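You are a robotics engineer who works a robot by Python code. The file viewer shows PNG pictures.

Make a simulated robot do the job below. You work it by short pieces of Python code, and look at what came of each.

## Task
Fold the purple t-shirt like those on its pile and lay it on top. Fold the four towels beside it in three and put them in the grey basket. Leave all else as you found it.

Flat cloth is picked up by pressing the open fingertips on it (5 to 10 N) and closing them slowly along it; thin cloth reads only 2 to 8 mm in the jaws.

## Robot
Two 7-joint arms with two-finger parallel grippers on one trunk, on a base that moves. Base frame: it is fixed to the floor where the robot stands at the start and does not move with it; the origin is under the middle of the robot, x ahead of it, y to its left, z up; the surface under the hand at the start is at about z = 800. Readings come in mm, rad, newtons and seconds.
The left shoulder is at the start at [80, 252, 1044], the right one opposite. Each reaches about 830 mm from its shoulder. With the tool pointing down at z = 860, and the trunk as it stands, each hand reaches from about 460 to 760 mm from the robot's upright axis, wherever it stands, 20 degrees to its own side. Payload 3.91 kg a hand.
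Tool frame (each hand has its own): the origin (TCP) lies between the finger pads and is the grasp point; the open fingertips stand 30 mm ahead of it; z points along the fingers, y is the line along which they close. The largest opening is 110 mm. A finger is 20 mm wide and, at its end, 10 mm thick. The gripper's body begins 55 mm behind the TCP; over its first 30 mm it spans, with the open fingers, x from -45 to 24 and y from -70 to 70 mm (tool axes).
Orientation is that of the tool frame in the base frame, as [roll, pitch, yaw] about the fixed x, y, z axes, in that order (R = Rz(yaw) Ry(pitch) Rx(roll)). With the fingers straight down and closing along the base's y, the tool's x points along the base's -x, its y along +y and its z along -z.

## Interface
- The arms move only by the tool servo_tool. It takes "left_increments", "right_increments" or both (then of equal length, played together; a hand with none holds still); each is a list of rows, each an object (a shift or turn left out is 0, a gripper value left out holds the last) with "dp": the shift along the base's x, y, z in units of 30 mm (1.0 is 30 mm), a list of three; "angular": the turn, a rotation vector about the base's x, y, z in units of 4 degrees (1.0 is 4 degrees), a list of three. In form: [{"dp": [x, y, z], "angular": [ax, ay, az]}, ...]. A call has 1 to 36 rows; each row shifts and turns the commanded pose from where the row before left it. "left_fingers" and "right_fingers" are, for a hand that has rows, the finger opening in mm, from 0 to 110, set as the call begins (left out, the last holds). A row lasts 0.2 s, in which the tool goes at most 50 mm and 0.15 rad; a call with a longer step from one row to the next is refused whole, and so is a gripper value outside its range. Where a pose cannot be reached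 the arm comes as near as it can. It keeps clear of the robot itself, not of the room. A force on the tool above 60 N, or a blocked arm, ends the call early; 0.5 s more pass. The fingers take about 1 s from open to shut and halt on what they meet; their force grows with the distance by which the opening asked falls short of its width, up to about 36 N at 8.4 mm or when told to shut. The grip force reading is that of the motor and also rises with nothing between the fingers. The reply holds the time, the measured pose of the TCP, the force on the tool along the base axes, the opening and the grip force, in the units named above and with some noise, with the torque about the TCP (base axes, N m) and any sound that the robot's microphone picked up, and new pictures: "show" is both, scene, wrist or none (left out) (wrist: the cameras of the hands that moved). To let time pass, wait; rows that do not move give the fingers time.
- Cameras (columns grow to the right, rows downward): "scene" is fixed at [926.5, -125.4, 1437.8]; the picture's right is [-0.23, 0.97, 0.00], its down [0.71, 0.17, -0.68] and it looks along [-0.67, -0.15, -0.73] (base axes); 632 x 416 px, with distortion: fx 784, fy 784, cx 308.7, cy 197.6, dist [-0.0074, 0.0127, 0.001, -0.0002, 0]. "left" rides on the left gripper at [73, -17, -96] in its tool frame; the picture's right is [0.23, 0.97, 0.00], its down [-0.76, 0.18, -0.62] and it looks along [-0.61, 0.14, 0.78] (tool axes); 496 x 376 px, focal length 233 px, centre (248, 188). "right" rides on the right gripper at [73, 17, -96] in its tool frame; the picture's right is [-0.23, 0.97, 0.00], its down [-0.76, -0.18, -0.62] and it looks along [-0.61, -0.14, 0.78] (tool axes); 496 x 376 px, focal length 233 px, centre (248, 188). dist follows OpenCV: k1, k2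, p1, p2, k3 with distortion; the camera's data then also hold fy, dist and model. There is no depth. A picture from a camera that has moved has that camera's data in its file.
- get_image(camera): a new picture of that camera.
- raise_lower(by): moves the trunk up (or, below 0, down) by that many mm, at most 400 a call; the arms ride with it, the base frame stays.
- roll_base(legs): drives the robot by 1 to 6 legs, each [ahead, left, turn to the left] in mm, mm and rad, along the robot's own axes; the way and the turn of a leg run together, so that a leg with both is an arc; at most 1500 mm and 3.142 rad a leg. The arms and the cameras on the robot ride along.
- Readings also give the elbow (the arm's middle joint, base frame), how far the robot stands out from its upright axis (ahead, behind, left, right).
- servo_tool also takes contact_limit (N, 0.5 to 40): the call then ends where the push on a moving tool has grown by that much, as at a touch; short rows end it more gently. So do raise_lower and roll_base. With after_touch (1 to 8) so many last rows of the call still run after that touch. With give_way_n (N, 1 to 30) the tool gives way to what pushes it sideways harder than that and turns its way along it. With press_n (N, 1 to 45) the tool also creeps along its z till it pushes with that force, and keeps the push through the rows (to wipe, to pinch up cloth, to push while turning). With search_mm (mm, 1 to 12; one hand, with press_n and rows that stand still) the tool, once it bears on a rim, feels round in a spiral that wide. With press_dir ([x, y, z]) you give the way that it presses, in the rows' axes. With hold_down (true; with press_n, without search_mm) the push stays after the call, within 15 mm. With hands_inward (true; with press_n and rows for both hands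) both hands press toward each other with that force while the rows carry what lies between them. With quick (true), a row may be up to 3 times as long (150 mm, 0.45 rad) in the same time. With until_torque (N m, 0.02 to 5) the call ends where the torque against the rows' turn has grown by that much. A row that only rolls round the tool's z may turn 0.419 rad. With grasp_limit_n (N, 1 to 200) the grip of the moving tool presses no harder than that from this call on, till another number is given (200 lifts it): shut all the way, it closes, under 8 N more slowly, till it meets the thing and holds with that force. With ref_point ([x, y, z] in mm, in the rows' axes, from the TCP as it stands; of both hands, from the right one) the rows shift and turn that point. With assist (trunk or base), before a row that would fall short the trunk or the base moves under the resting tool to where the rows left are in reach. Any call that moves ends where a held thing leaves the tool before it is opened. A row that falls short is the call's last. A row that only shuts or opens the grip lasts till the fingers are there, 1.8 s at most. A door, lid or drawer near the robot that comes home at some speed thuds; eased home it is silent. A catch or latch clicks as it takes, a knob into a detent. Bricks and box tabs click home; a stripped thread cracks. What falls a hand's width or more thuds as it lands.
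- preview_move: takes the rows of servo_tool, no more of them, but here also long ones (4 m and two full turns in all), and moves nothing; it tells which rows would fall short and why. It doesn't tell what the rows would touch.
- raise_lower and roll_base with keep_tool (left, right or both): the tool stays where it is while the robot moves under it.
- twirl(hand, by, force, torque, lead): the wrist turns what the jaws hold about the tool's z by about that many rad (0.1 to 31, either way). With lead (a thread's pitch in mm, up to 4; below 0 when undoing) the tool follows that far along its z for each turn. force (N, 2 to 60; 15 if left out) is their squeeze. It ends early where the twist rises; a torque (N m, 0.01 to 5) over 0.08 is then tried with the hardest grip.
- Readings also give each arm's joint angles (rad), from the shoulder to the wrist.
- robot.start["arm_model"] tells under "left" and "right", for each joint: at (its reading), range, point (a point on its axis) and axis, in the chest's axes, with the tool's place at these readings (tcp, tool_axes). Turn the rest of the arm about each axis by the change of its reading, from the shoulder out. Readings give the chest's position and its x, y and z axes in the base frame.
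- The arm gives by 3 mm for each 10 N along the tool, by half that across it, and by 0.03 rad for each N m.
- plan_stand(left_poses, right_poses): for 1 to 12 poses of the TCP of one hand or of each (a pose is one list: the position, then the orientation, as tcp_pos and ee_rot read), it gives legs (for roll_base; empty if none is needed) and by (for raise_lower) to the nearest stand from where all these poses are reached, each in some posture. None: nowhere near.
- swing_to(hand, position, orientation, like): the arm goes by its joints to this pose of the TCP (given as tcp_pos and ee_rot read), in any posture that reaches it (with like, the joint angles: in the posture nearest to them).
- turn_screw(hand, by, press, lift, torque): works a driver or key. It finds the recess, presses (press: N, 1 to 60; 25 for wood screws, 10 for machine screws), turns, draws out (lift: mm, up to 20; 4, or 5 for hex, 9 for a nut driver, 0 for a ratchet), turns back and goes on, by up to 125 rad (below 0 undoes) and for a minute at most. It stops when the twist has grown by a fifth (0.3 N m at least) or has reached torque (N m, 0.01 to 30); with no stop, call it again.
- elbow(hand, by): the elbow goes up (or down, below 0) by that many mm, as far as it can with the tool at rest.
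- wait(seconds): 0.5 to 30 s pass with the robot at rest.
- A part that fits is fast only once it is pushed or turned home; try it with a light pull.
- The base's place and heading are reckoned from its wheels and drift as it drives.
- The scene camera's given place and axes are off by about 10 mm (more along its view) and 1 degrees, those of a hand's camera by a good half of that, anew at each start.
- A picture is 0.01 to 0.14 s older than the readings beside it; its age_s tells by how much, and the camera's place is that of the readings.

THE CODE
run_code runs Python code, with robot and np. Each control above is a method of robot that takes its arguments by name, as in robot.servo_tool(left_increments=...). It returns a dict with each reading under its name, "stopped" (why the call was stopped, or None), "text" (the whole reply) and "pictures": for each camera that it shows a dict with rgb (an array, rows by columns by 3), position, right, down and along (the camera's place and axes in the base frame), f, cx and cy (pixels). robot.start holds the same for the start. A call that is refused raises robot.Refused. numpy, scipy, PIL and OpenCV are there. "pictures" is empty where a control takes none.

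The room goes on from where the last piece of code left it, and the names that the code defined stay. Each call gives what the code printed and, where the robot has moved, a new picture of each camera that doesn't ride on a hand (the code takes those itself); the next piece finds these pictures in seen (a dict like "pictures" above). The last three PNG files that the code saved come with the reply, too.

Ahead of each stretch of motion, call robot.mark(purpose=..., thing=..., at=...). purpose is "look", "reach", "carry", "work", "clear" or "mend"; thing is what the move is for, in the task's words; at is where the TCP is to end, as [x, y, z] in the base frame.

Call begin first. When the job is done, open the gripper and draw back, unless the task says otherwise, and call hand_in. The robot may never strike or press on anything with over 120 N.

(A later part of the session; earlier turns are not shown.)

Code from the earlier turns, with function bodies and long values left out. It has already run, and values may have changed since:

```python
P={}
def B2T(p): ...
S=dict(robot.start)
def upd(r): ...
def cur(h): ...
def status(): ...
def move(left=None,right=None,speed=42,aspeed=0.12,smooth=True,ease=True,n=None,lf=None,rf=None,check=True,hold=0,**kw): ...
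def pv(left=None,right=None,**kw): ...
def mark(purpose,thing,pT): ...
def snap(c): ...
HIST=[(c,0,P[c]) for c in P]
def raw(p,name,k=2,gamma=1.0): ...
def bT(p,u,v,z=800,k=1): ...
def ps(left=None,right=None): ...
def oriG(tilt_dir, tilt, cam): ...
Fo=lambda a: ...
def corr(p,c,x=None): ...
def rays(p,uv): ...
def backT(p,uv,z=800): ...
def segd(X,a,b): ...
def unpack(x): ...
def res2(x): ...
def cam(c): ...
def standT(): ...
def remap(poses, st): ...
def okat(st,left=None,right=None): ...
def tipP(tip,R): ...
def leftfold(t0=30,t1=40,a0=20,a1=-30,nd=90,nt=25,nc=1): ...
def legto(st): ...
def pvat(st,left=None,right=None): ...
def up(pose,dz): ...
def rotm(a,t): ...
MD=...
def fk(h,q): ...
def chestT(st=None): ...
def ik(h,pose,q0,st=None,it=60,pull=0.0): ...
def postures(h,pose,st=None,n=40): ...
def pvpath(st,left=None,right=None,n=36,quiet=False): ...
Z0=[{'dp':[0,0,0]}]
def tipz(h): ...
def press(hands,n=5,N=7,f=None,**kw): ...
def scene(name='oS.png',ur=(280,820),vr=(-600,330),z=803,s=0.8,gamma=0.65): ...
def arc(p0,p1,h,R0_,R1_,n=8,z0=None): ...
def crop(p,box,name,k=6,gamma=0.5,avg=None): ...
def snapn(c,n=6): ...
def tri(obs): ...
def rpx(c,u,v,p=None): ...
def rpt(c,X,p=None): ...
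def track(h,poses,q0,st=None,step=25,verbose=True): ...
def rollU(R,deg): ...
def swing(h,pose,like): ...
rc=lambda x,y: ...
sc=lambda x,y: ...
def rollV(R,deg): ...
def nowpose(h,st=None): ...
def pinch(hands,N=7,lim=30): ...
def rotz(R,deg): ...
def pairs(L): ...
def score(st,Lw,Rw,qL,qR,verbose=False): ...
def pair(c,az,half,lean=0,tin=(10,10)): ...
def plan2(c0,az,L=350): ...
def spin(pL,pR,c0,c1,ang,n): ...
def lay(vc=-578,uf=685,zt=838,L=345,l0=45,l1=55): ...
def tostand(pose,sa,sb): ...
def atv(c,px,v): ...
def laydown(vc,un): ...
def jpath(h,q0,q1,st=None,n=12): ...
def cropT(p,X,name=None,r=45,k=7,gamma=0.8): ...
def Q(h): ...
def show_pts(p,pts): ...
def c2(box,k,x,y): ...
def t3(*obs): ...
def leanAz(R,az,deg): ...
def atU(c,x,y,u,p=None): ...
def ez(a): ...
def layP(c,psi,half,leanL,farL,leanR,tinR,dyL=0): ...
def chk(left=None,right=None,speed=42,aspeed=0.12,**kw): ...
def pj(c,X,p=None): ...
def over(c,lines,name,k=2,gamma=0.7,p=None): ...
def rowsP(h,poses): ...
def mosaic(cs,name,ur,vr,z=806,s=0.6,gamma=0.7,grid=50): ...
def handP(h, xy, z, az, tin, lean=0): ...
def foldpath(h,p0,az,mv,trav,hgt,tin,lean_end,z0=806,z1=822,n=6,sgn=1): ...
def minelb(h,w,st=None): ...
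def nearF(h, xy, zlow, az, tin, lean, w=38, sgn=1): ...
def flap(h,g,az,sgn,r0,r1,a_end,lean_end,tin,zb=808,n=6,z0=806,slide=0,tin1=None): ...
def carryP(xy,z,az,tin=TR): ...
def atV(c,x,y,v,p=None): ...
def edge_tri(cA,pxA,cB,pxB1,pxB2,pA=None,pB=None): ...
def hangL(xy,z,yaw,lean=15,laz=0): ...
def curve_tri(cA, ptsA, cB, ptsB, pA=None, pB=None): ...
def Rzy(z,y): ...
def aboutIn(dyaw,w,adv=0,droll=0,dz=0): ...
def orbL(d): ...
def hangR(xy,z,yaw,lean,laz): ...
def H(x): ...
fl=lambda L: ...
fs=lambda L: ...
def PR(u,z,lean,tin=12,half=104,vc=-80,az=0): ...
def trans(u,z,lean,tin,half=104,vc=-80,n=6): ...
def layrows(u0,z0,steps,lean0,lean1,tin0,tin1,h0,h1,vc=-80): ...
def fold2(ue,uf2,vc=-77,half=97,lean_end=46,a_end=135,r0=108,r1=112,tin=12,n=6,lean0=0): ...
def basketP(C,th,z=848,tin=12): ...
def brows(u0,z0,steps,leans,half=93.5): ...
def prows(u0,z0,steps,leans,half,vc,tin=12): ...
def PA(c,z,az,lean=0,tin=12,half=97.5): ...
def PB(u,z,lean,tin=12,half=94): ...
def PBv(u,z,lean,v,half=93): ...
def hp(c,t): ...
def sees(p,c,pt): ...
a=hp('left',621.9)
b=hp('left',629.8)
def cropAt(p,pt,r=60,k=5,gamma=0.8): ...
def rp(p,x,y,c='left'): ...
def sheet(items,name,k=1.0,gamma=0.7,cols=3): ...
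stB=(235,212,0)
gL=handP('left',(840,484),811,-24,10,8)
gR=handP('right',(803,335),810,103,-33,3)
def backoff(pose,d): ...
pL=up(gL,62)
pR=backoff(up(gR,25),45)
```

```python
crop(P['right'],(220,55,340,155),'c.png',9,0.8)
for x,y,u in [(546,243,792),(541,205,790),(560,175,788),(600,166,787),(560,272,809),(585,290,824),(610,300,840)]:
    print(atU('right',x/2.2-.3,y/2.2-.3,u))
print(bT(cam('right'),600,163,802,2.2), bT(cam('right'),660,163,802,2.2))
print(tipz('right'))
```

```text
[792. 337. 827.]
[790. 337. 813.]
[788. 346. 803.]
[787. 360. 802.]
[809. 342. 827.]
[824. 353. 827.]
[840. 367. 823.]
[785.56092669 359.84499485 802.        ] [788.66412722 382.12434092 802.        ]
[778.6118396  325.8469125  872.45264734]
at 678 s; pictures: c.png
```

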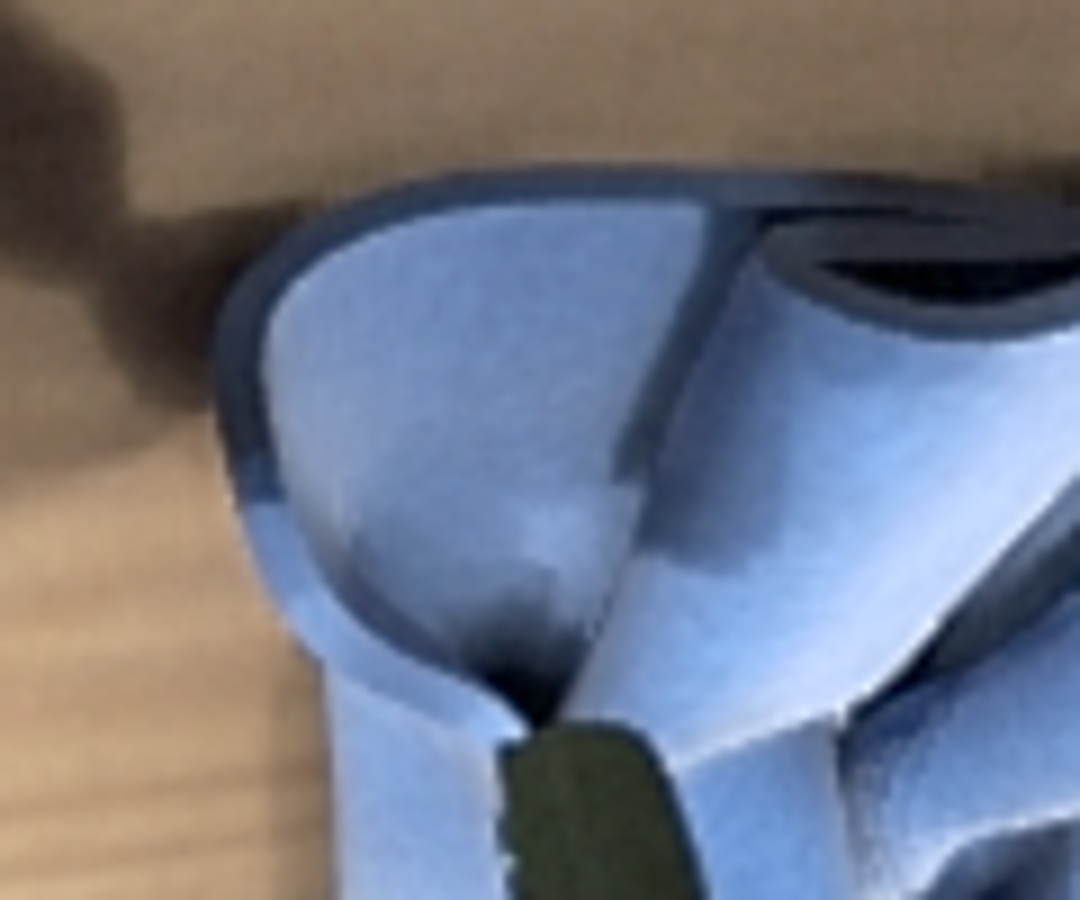

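```python
gL=handP('left',(846,502),811,-30,10,5)
gR=handP('right',(801,342),812,103,-33,3)
mark('reach','blue towel',gL[0])
move([up(gL,25),gL],[backoff(gR,30),gR],lf=28,speed=24,aspeed=0.08)
status()
snap('left'); snap('right')
raw(P['left'],'l.png',2,0.7); raw(P['right'],'r.png',2,0.7)
```

```text
t 679.8 stopped None base [302.3, 98.1, -0.408] trunk [-405.0, 110.0] out [670.0, 290.0, 510.0, 310.0]
left T [845.7 507.9 840.7] F [0.2 0.3 0. ] w 28.0 g 0.0 q [1.78, 0.705, -1.497, 1.175, -1.525, 1.339, -1.667] elb [ 564.  656. 1078.]
right T [785.2 336.7 837. ] F [-0.4 -0.2 -0.3] w 37.8 g 0.0 q [2.018, -0.136, -2.026, 1.34, -2.117, 0.976, -1.562] elb [ 627.   31. 1126.]
at 680 s; pictures: scene, l.png, r.png
```

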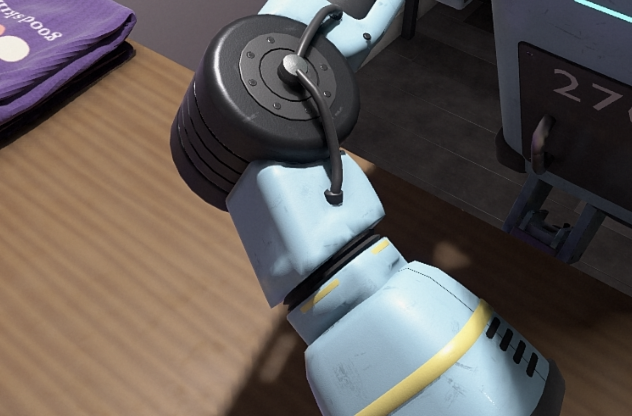

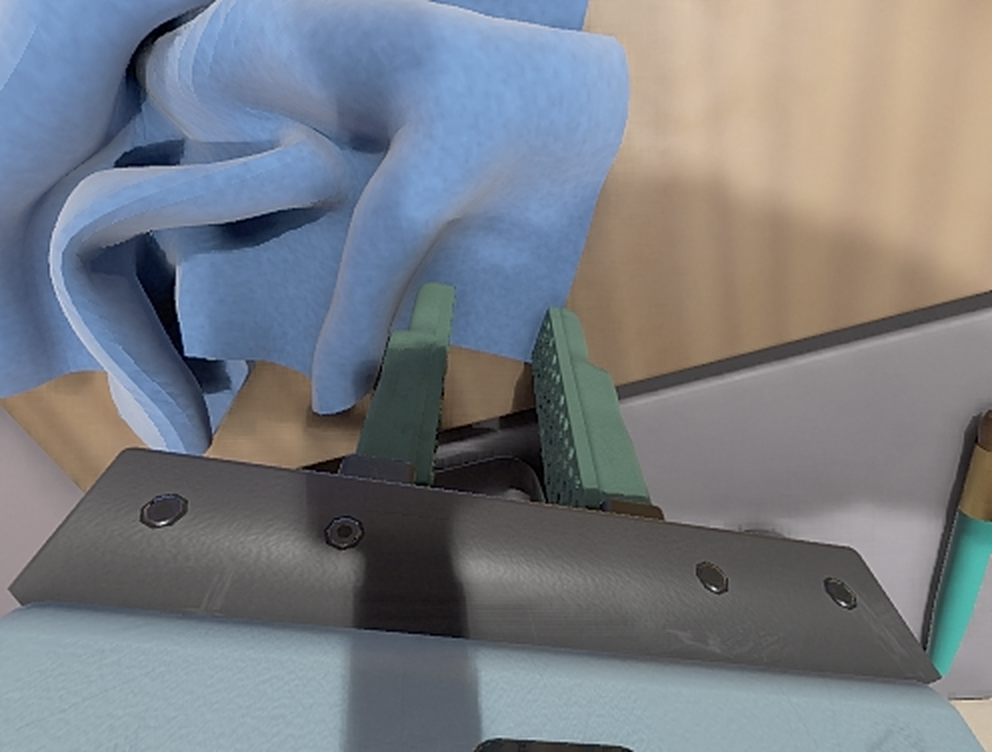

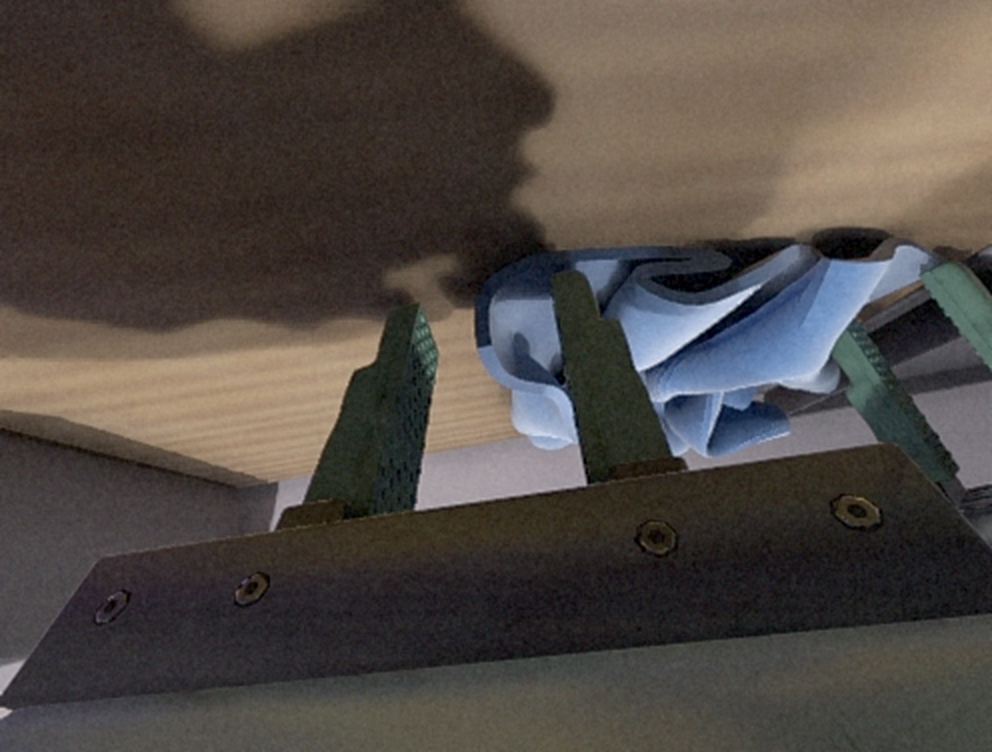

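```python
upd(robot.servo_tool(right_increments=Z0*3,right_fingers=0,grasp_limit_n=200))
pinch(['left'],N=8,lim=200)
status()
snap('left'); snap('right')
raw(P['left'],'l.png',2,0.7); raw(P['right'],'r.png',2,0.7)
```

```text
press None [('left', array([845.9, 501.8, 807.4]), array([-1.3,  0.5,  9. ]), 28.0, 0.4)]
press None [('left', array([845.7, 502.4, 806.8]), array([-0.6,  1.5,  8.9]), 0.0, 2.3)]
t 688.2 stopped None base [302.3, 98.1, -0.408] trunk [-405.0, 110.0] out [670.0, 290.0, 510.0, 310.0]
left T [845.9 508.2 836.2] F [-0.6  1.5  8.9] w 0.0 g 2.3 q [1.773, 0.7, -1.499, 1.168, -1.534, 1.332, -1.67] elb [ 564.  655. 1076.]
right T [784.8 336.5 837.4] F [-0.2 -0.1 -0.3] w 2.9 g 35.8 q [2.018, -0.136, -2.026, 1.34, -2.117, 0.976, -1.562] elb [ 626.   31. 1126.]
at 688 s; pictures: scene, l.png, r.png
```

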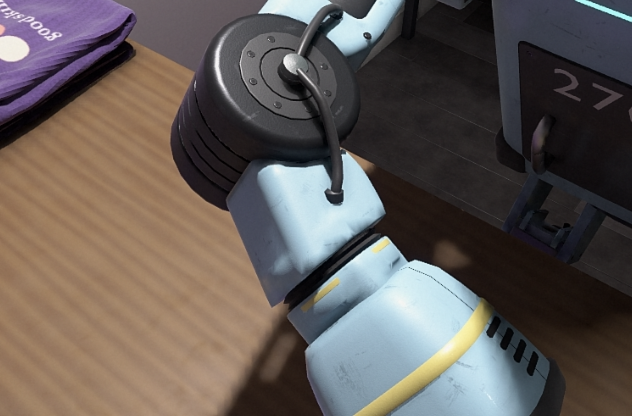

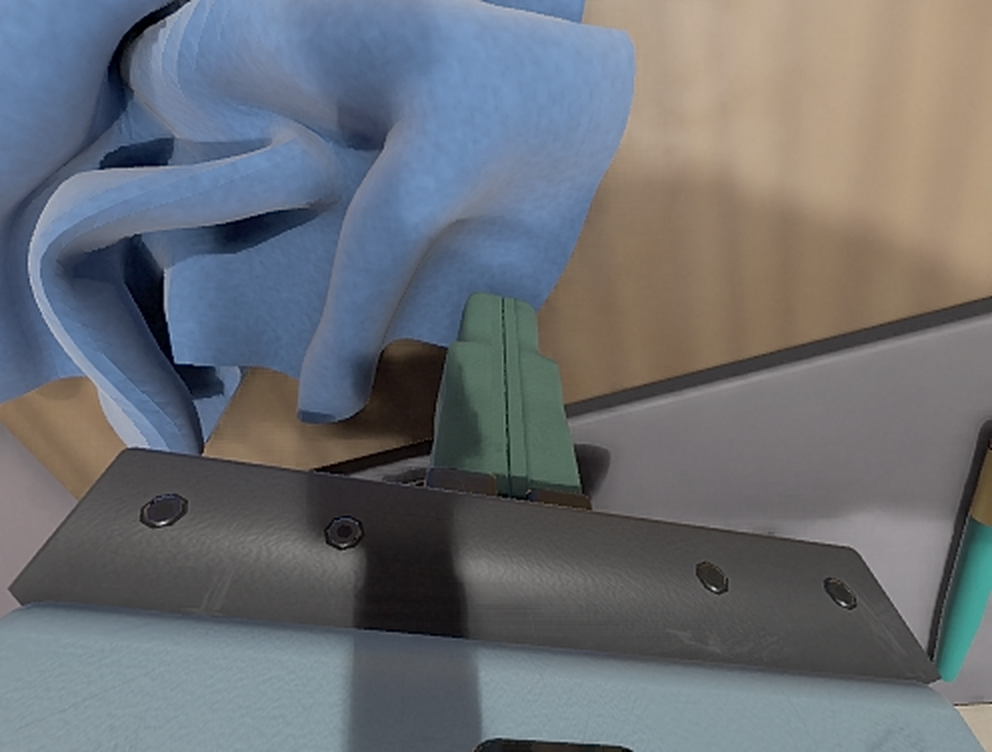

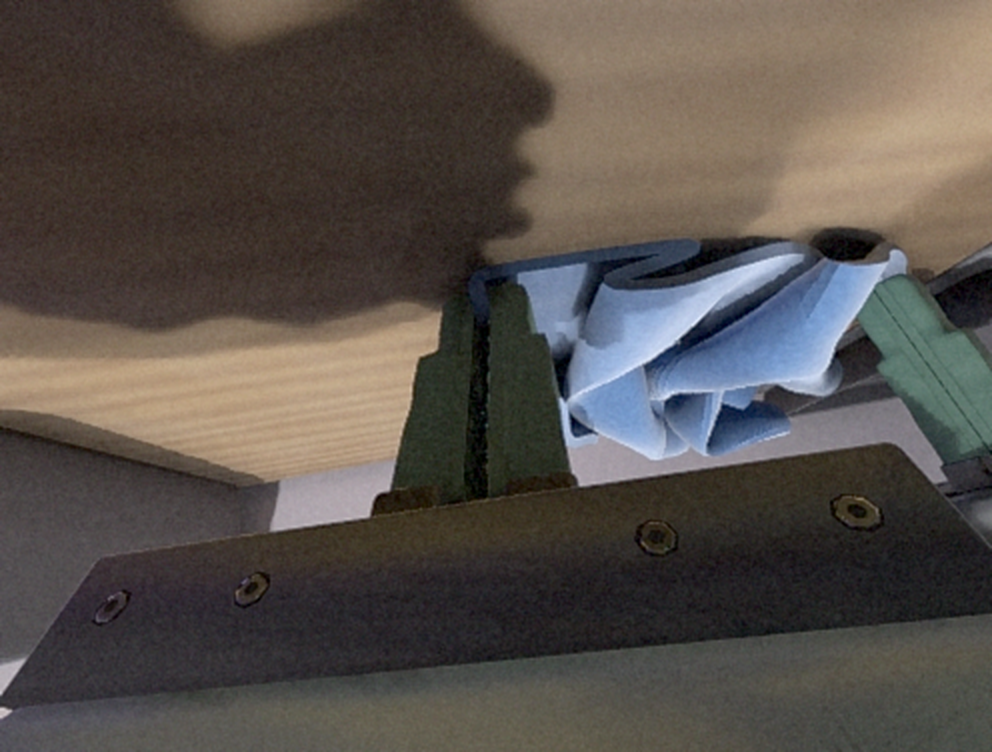

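```python
gL=handP('left',(854,497),824,-30,10,0)
mark('mend','blue towel',gL[0])
move([up(nowpose('left'),12)],None,n=1)
move([gL],None,lf=34,n=3)
snapn('left',3)
raw(P['left'],'l.png',2,0.7)
mosaic([cam('left')],'m.png',(780,920),(420,560),z=805,s=0.25,gamma=0.7,grid=20)
```

```text
at 690 s; pictures: scene, l.png, m.png
```

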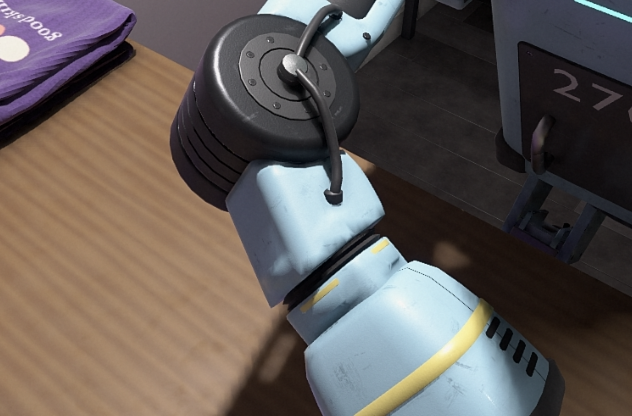

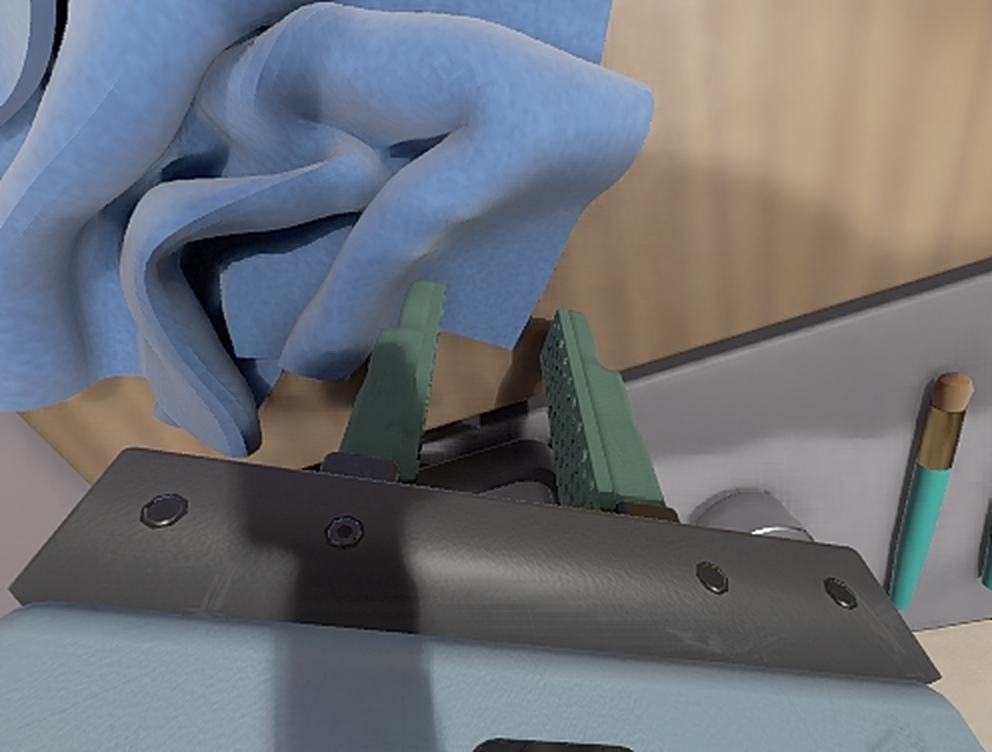

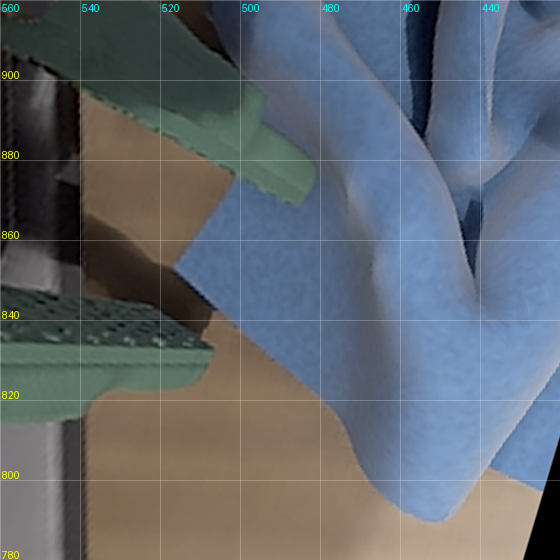

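```python
gL=handP('left',(862.5,493.5),809.5,-39,10,3)
mark('mend','blue towel',gL[0])
move([up(gL,12),gL],None,lf=19,n=4)
snapn('left',3)
crop(P['left'],(150,80,350,230),'c.png',5,0.8)
status()
```

```text
t 691.1 stopped None base [302.3, 98.1, -0.408] trunk [-406.0, 109.0] out [690.0, 290.0, 480.0, 310.0]
left T [865.1 498.3 839.4] F [0.1 0.4 0.2] w 19.0 g 0.1 q [1.798, 0.578, -1.499, 0.974, -1.517, 1.417, -1.883] elb [ 587.  621. 1077.]
right T [785.4 336.7 837.1] F [-0.3 -0.1 -0.2] w 2.9 g 36.7 q [2.018, -0.136, -2.026, 1.34, -2.117, 0.976, -1.562] elb [ 626.   31. 1126.]
at 691 s; pictures: scene, c.png
```

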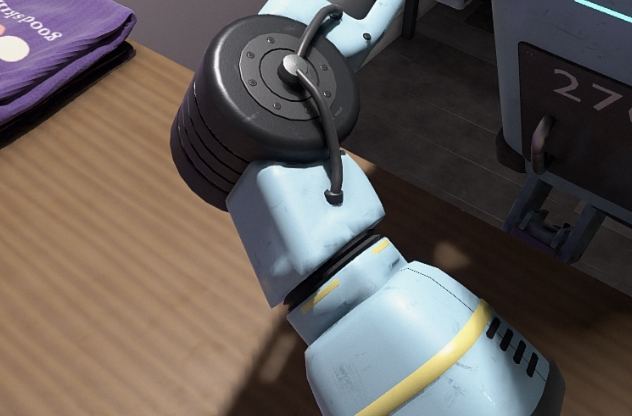

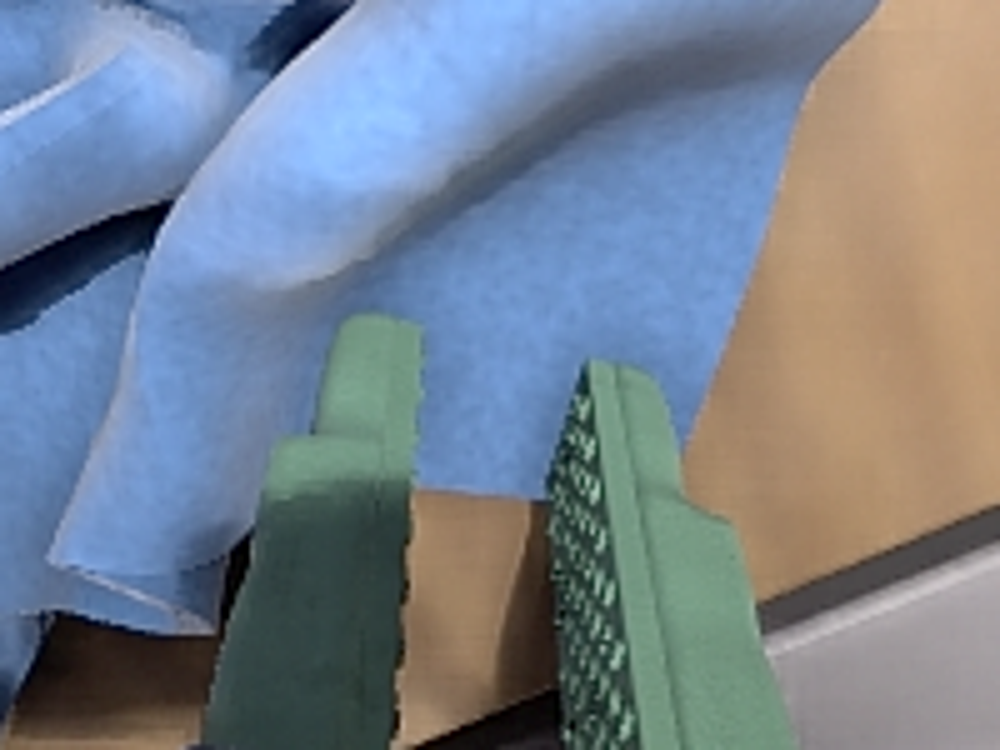

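```python
press(['left'],n=3,N=4)
p0=tipz('left')
g2=handP('left',p0[:2],p0[2],-39,10,0)
rows=rowsP('left',[nowpose('left'),nowpose('left'),g2,g2])
upd(robot.servo_tool(left_increments=rows,left_fingers=38,press_n=6,press_dir=[0,0,-1]))
print(tipz('left'),S['left_contact_force'],S['left_wrist_torque'],S['left_width'])
snapn('left',3)
crop(P['left'],(150,80,350,230),'c.png',5,0.8)
```

```text
press None [('left', array([862.8, 493.2, 807.6]), array([ 0.7, -0.4,  3.5]), 19.0, 0.1)]
[863.01294593 493.39327627 808.05345744] [-1.3, 1.0, 7.0] [-0.18, 0.01, -0.04] 37.7
at 693 s; pictures: scene, c.png
```

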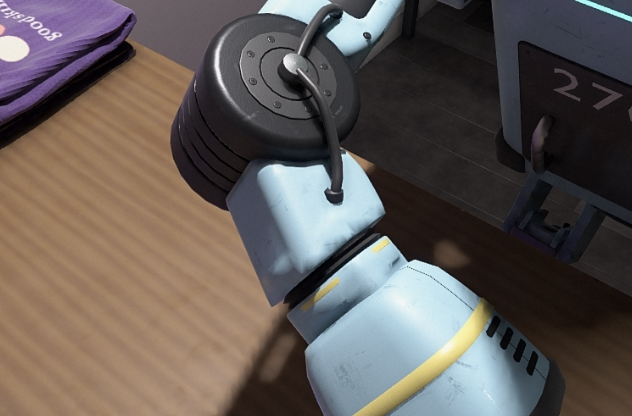

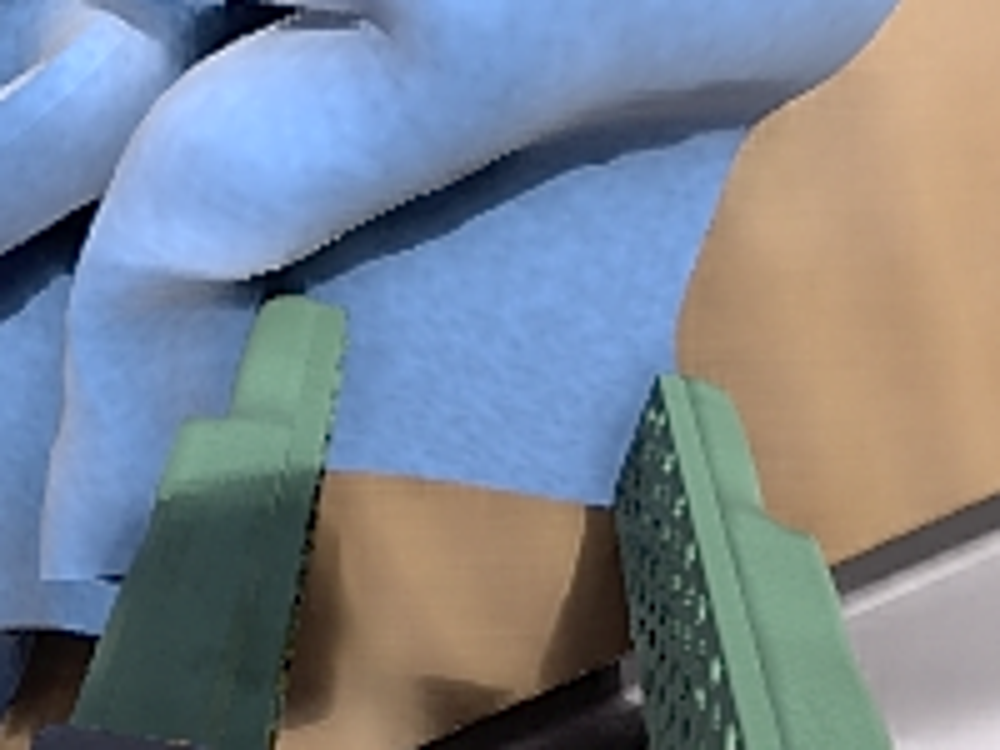

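```python
def centroid(h):
    F=np.array(S[h+'_contact_force']); t=np.array(S[h+'_wrist_torque'])*1000; p,R=cur(h); r0=R[:,2]*30
    t=t-np.cross(r0,F); r=np.array([-t[1],t[0],0])/F[2]
    return (r@R[:,1]).round(1),(r@R[:,0]).round(1),B2T(r).round(1)
print(centroid('left'))
p0=tipz('left')
g2=handP('left',p0[:2],p0[2],-39,10,1.6)
upd(robot.servo_tool(left_increments=rowsP('left',[g2,g2,g2]),press_n=8,press_dir=[0,0,-1]))
print(tipz('left'),S['left_contact_force'],S['left_wrist_torque'],S['left_width'],centroid('left'))
snapn('left',3)
crop(P['left'],(150,80,350,230),'c.png',5,0.8)
```

```text
(np.float64(-28.2), np.float64(5.0), array([ 18.8, -21.7,   0. ]))
[863.30395975 493.38979383 807.56344211] [-0.9, 1.7, 6.8] [-0.07, 0.02, -0.03] 37.7 (np.float64(-15.4), np.float64(2.0), array([ 10.6, -11.3,   0. ]))
at 694 s; pictures: scene, c.png
```

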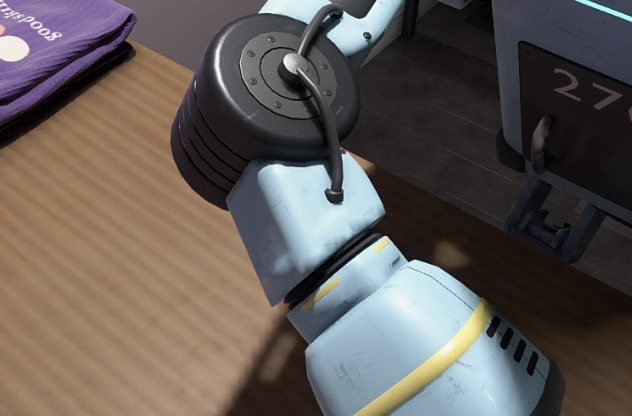

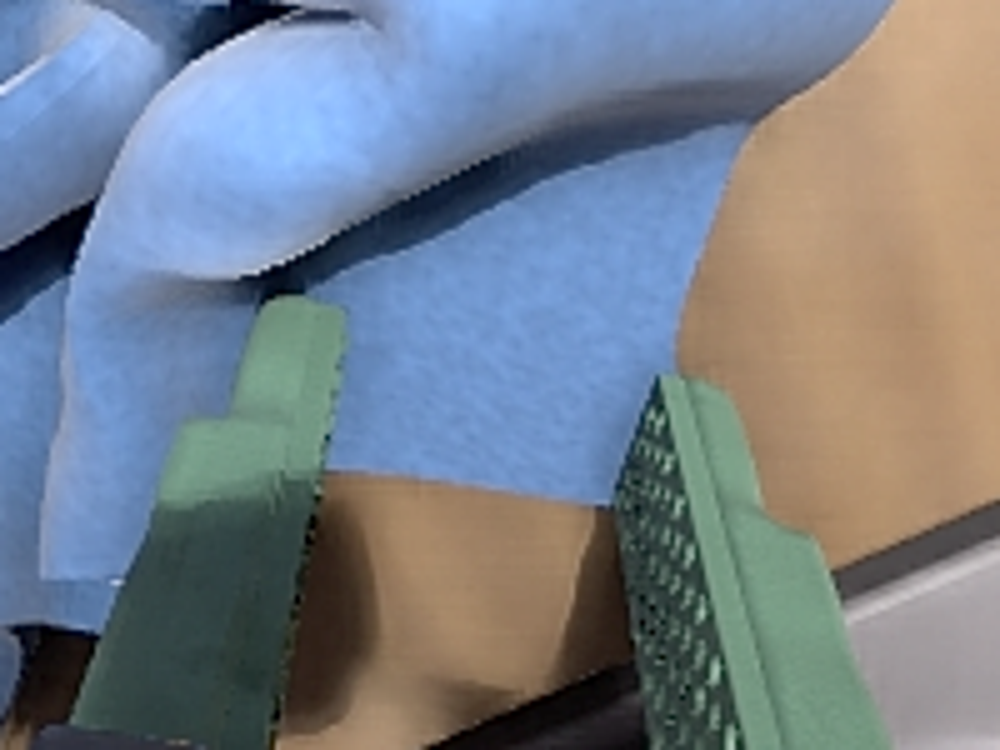

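```python
p0=tipz('left')
g2=handP('left',p0[:2],p0[2],-39,10,2.6)
upd(robot.servo_tool(left_increments=rowsP('left',[g2,g2]),press_n=9,press_dir=[0,0,-1]))
print(centroid('left'))
press(['left'],n=6,N=9,f=0,grasp_limit_n=200)
snapn('left',3)
crop(P['left'],(150,80,350,230),'c.png',5,0.8)
```

```text
(np.float64(-5.6), np.float64(0.2), array([ 4.2, -3.7,  0. ]))
press None [('left', array([864.2, 493.1, 807.2]), array([2.3, 0. , 8.8]), 4.2, 36.0)]
at 697 s; pictures: scene, c.png
```

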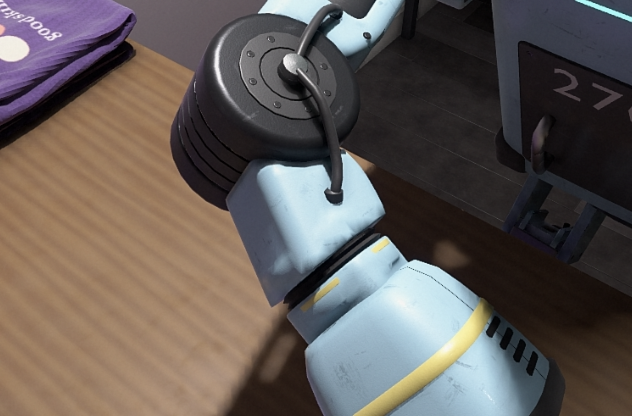

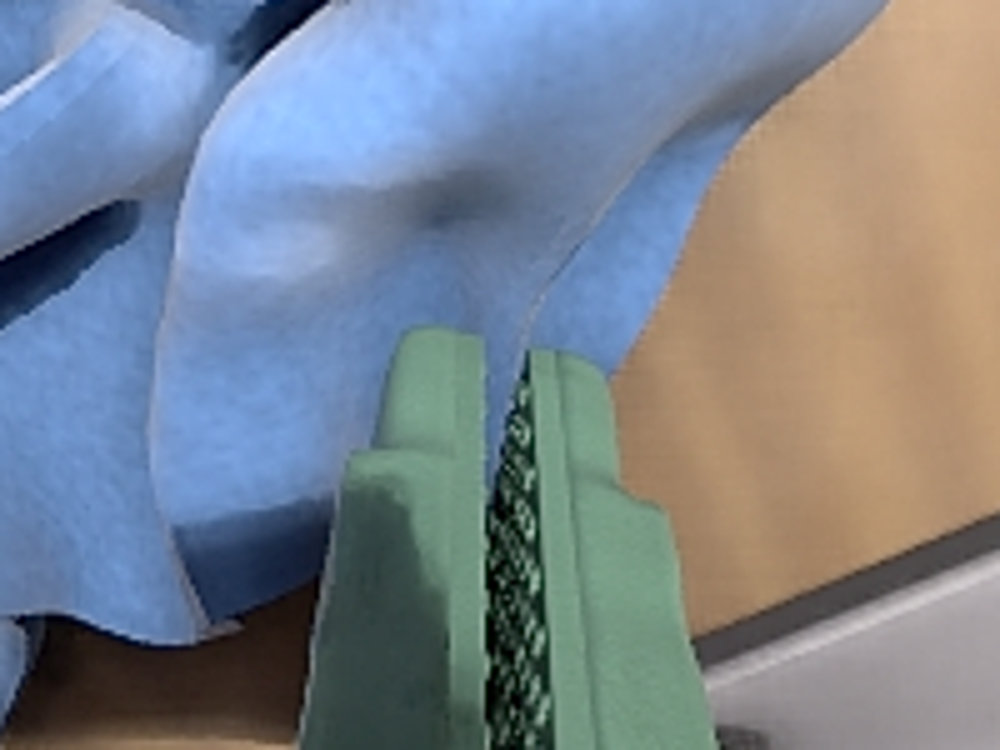

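```python
wL=[handP('left',(853,490),860,-32,10,3),handP('left',(815,484),960,-15,11,5),handP('left',(762,478),1072,0,12,8)]
wR=[handP('right',(792,318),865,85,-20,3),handP('right',(770,250),960,45,3,5),handP('right',(762,148),1072,0,22,8)]
print(chk(wL,wR,speed=36,aspeed=0.13)); print(minelb('right',wR))
mark('work','blue towel',wL[-1][0])
move(wL,wR,speed=36,aspeed=0.13)
status()
for c in ('left','right','scene'): snap(c)
raw(P['left'],'l.png',2,0.7); raw(P['right'],'r.png',2,0.7)
```

```text
every row is in reach
(np.float64(-199.0), np.float64(32.0), np.float64(0.0))
t 701.3 stopped None base [302.3, 98.1, -0.408] trunk [-406.0, 109.0] out [570.0, 290.0, 580.0, 480.0]
left T [ 756.7  484.3 1094.7] F [ 0.1 -0.5 -0.6] w 3.9 g 35.7 q [2.157, 0.948, -1.337, 1.745, -1.384, 1.651, -0.754] elb [ 514.  717. 1179.]
right T [ 758.6  137.  1098.9] F [-0.4  0.8 -0.6] w 2.8 g 36.0 q [2.274, 0.585, -1.511, 1.71, -1.299, 1.325, -0.447] elb [ 585. -199. 1217.]
at 701 s; pictures: scene, l.png, r.png
```

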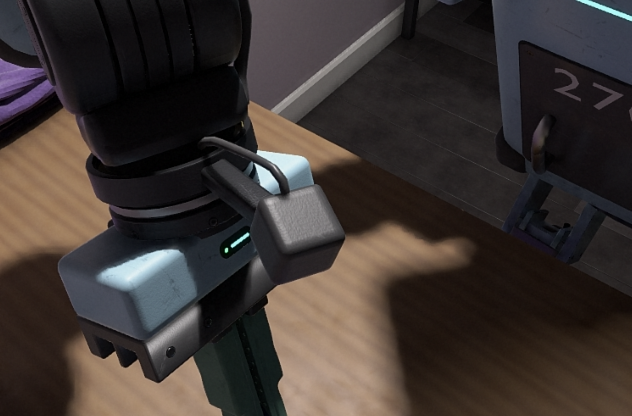

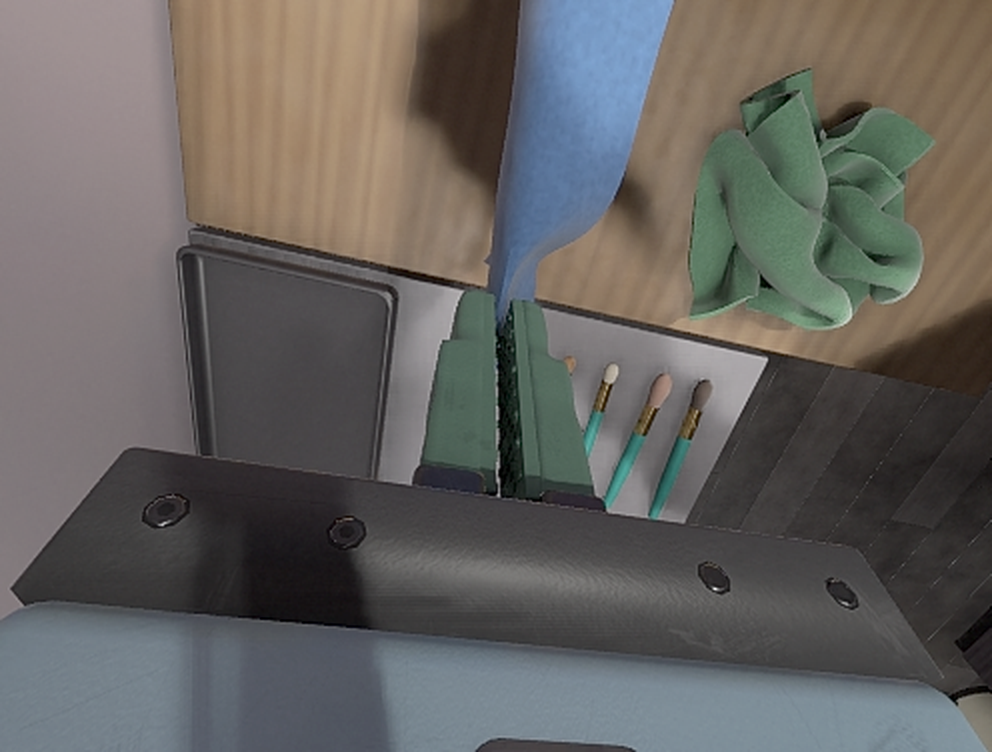

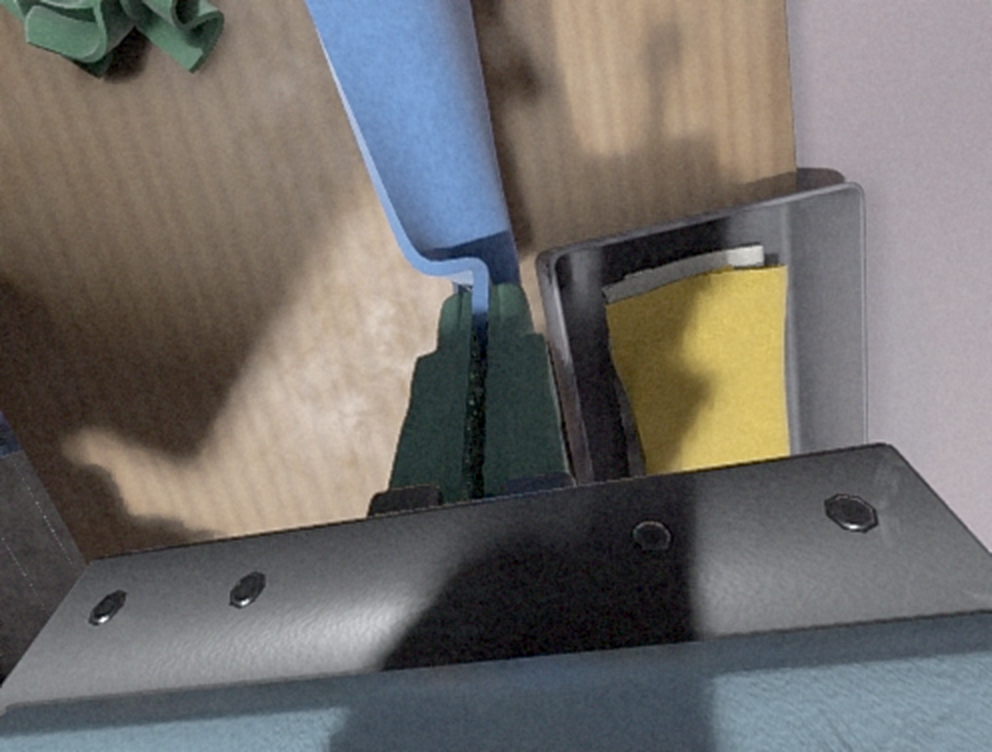

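```python
mark('carry','blue towel',(674,257,1095))
upd(robot.roll_base(legs=[legto((150,-10,0))])); print(S['stopped'],standT())
status(); print(tipz('left'),tipz('right'))
for c in ('left','right','scene'): snap(c)
raw(P['left'],'l.png',2,0.7); raw(P['right'],'r.png',2,0.7); raw(P['scene'],'s.png',2,0.7)
```

```text
None (np.float64(149.2433634235654), np.float64(-7.185295680873706), np.float64(-0.10586115938991442))
t 704.0 stopped None base [134.0, -66.1, -0.412] trunk [-406.0, 108.0] out [570.0, 290.0, 580.0, 480.0]
left T [ 667.3  262.5 1094.8] F [ 0.2 -0.7 -0.4] w 3.9 g 35.8 q [2.157, 0.948, -1.337, 1.744, -1.384, 1.649, -0.754] elb [ 425.  496. 1179.]
right T [ 669.   -84.  1099.1] F [-0.4  1.  -0.5] w 2.8 g 36.4 q [2.276, 0.581, -1.513, 1.714, -1.306, 1.325, -0.442] elb [ 496. -420. 1218.]
[ 671.11593228  256.2396643  1065.69987346] [ 672.94127074  -72.85166625 1071.53516728]
at 704 s; pictures: scene, l.png, r.png, s.png
```

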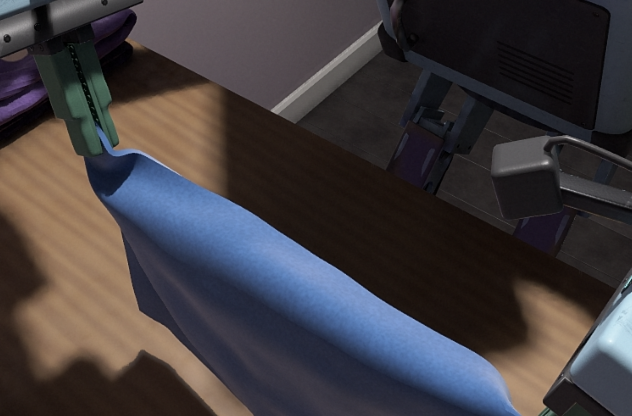

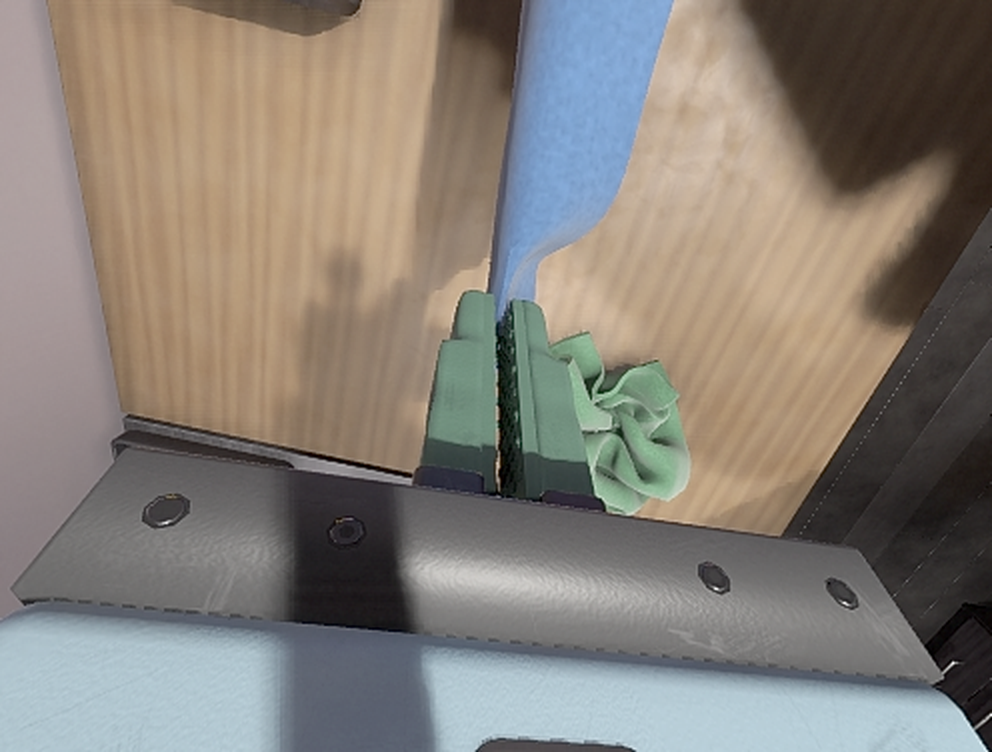

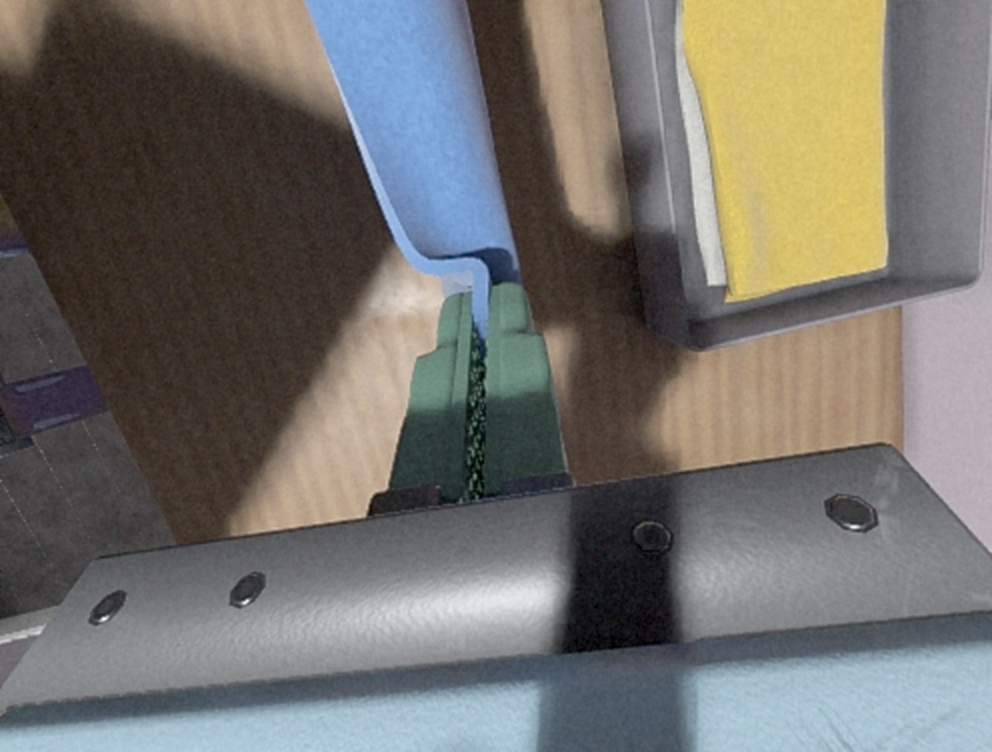

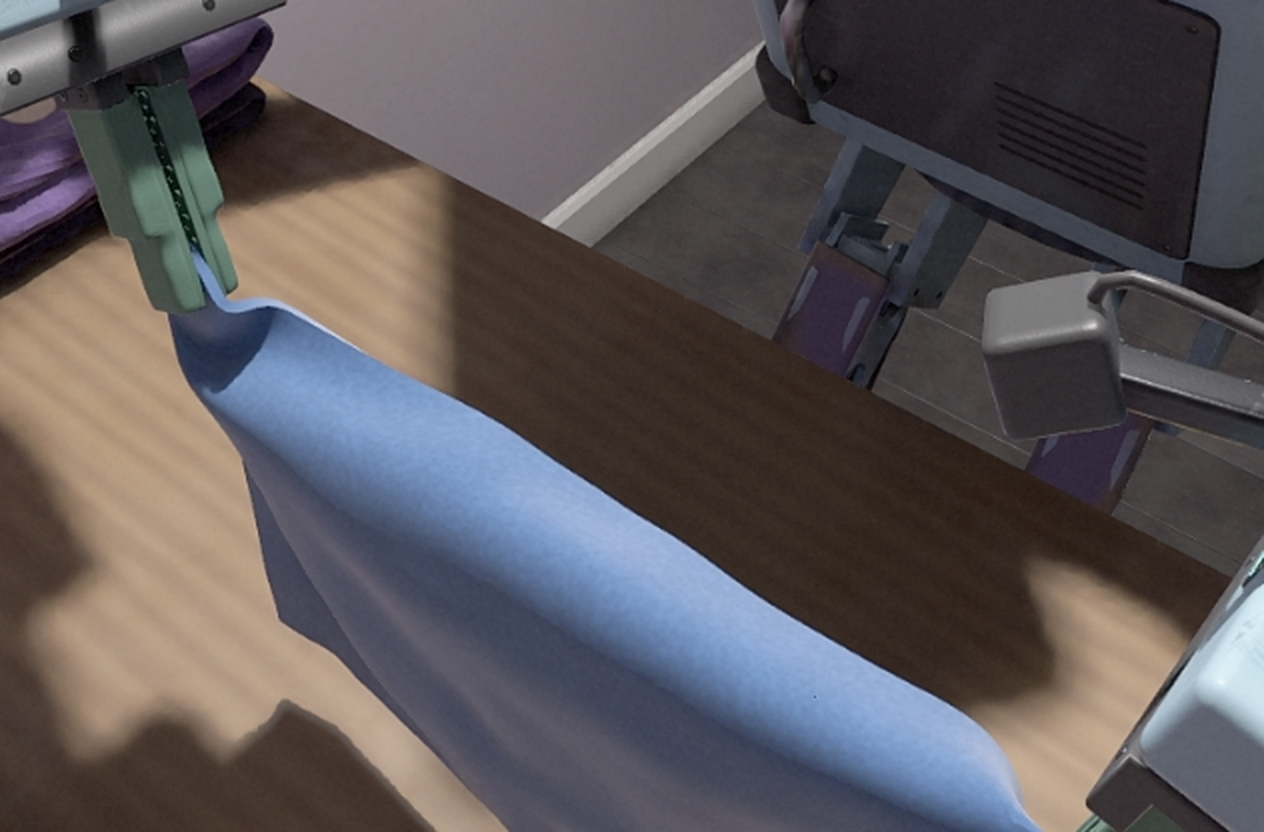

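```python
for x,y in [(280,622),(340,660),(505,831),(200,305),(1035,828)]:
    print((x,y),atU('scene',x/2,y/2,672))
for x,y in [(275,303),(500,425),(690,548),(960,710)]:
    print((x,y),[atU('scene',x/2,y/2,u) for u in (660,645,630)])
print(curve_tri('right',[(x/2,y/2) for x,y in [(415,262),(385,200),(345,100),(310,5)]],'scene',[(x/2,y/2) for x,y in [(225,303),(275,303),(360,348),(500,425),(690,548),(960,710)]]))
print(curve_tri('left',[(x/2,y/2) for x,y in [(560,245),(610,205),(640,120),(672,5)]],'scene',[(x/2,y/2) for x,y in [(500,425),(690,548),(960,710),(1005,760),(1030,820)]]))
```

```text
(280, 622) [672. -78. 893.]
(340, 660) [672. -43. 897.]
(505, 831) [672.  42. 851.]
(200, 305) [ 672.  -77. 1075.]
(1035, 828) [ 672.  229. 1070.]
(275, 303) [array([ 660.,  -53., 1081.]), array([ 645.,  -73., 1058.]), array([ 630.,  -93., 1035.])]
(500, 425) [array([ 660.,   43., 1086.]), array([ 645.,   29., 1064.]), array([ 630.,   15., 1041.])]
(690, 548) [array([ 660.,  113., 1082.]), array([ 645.,  103., 1059.]), array([ 630.,   94., 1036.])]
(960, 710) [array([ 660.,  199., 1081.]), array([ 645.,  195., 1058.]), array([ 630.,  192., 1035.])]
[(array([ 656.8,  -54.2, 1076.3]), 0.1, 43), (array([ 652.4,  -35.6, 1071.2]), 0.0, 67), (array([ 648.3,   -7.5, 1066.9]), 0.0, 93), (array([ 645.5,   17.4, 1063.8]), 0.1, 111)]
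[(array([ 657.6,  228.2, 1050.9]), 2.8, 159), (array([ 641.5,  216.1, 1033.6]), 0.0, 137), (array([ 644.8,  191.4, 1057.9]), 0.5, 77), (array([ 646.1,  166.5, 1060.1]), 0.3, 66)]
at 704 s; pictures: none, as the robot has not moved
```

```python
def PR2(u,z,lean,half,vc,tl=12,tr=30): return handP('left',(u,vc+half),z,0,tl,lean),handP('right',(u,vc-half),z,0,tr,lean)
def prows2(u0,z0,steps,leans,half,vc,tl=12,tr=30):
    u,z=u0,z0; L=[];R=[]
    for (du,dz),ln in zip(steps,leans):
        u+=du; z+=dz; a_,b_=PR2(u,z,ln,half,vc,tl,tr); L.append(a_); R.append(b_)
    return dict(left_increments=rowsP('left',L),right_increments=rowsP('right',R)),L,R
a_,b_=PR2(738,1040,10,167,54,12,34)
print(chk([a_],[b_],speed=20)); print(minelb('right',[b_]))
mark('work','blue towel',a_[0])
move([a_],[b_],speed=20,aspeed=0.06,hold=2)
status(); print(tipz('left'),tipz('right'))
for c in ('left','right','scene'): snap(c)
raw(P['left'],'l.png',2,0.7); raw(P['right'],'r.png',2,0.7)
LS=[(-55,-16),(-60,-44),(-50,-56),(-40,-48),(-28,-30),(-14,-12),(-5,-4)]
rows,L_,R_=prows2(738,1040,LS,[10,10,8,6,4,2,0],167,54,12,34)
print(robot.preview_move(**rows)['text'])
```

```text
every row is in reach
(np.float64(-447.0), np.float64(-420.0), np.float64(0.0))
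t 708.9 stopped None base [133.8, -66.4, -0.412] trunk [-406.0, 108.0] out [640.0, 290.0, 540.0, 510.0]
left T [ 732.6  226.4 1068.9] F [ 0.2 -1.2 -0.5] w 3.9 g 35.6 q [2.107, 0.77, -1.363, 1.534, -1.492, 1.566, -0.808] elb [ 467.  452. 1170.]
right T [ 733.7 -130.2 1064.1] F [-0.2  1.4 -0.7] w 2.8 g 35.5 q [2.091, 0.675, -1.438, 1.534, -1.251, 1.194, -0.785] elb [ 488. -448. 1165.]
[ 737.6686545   220.11544203 1040.00829861] [ 737.90997915 -113.47988294 1039.5829873 ]
every row is in reach
at 710 s; pictures: scene, l.png, r.png
```

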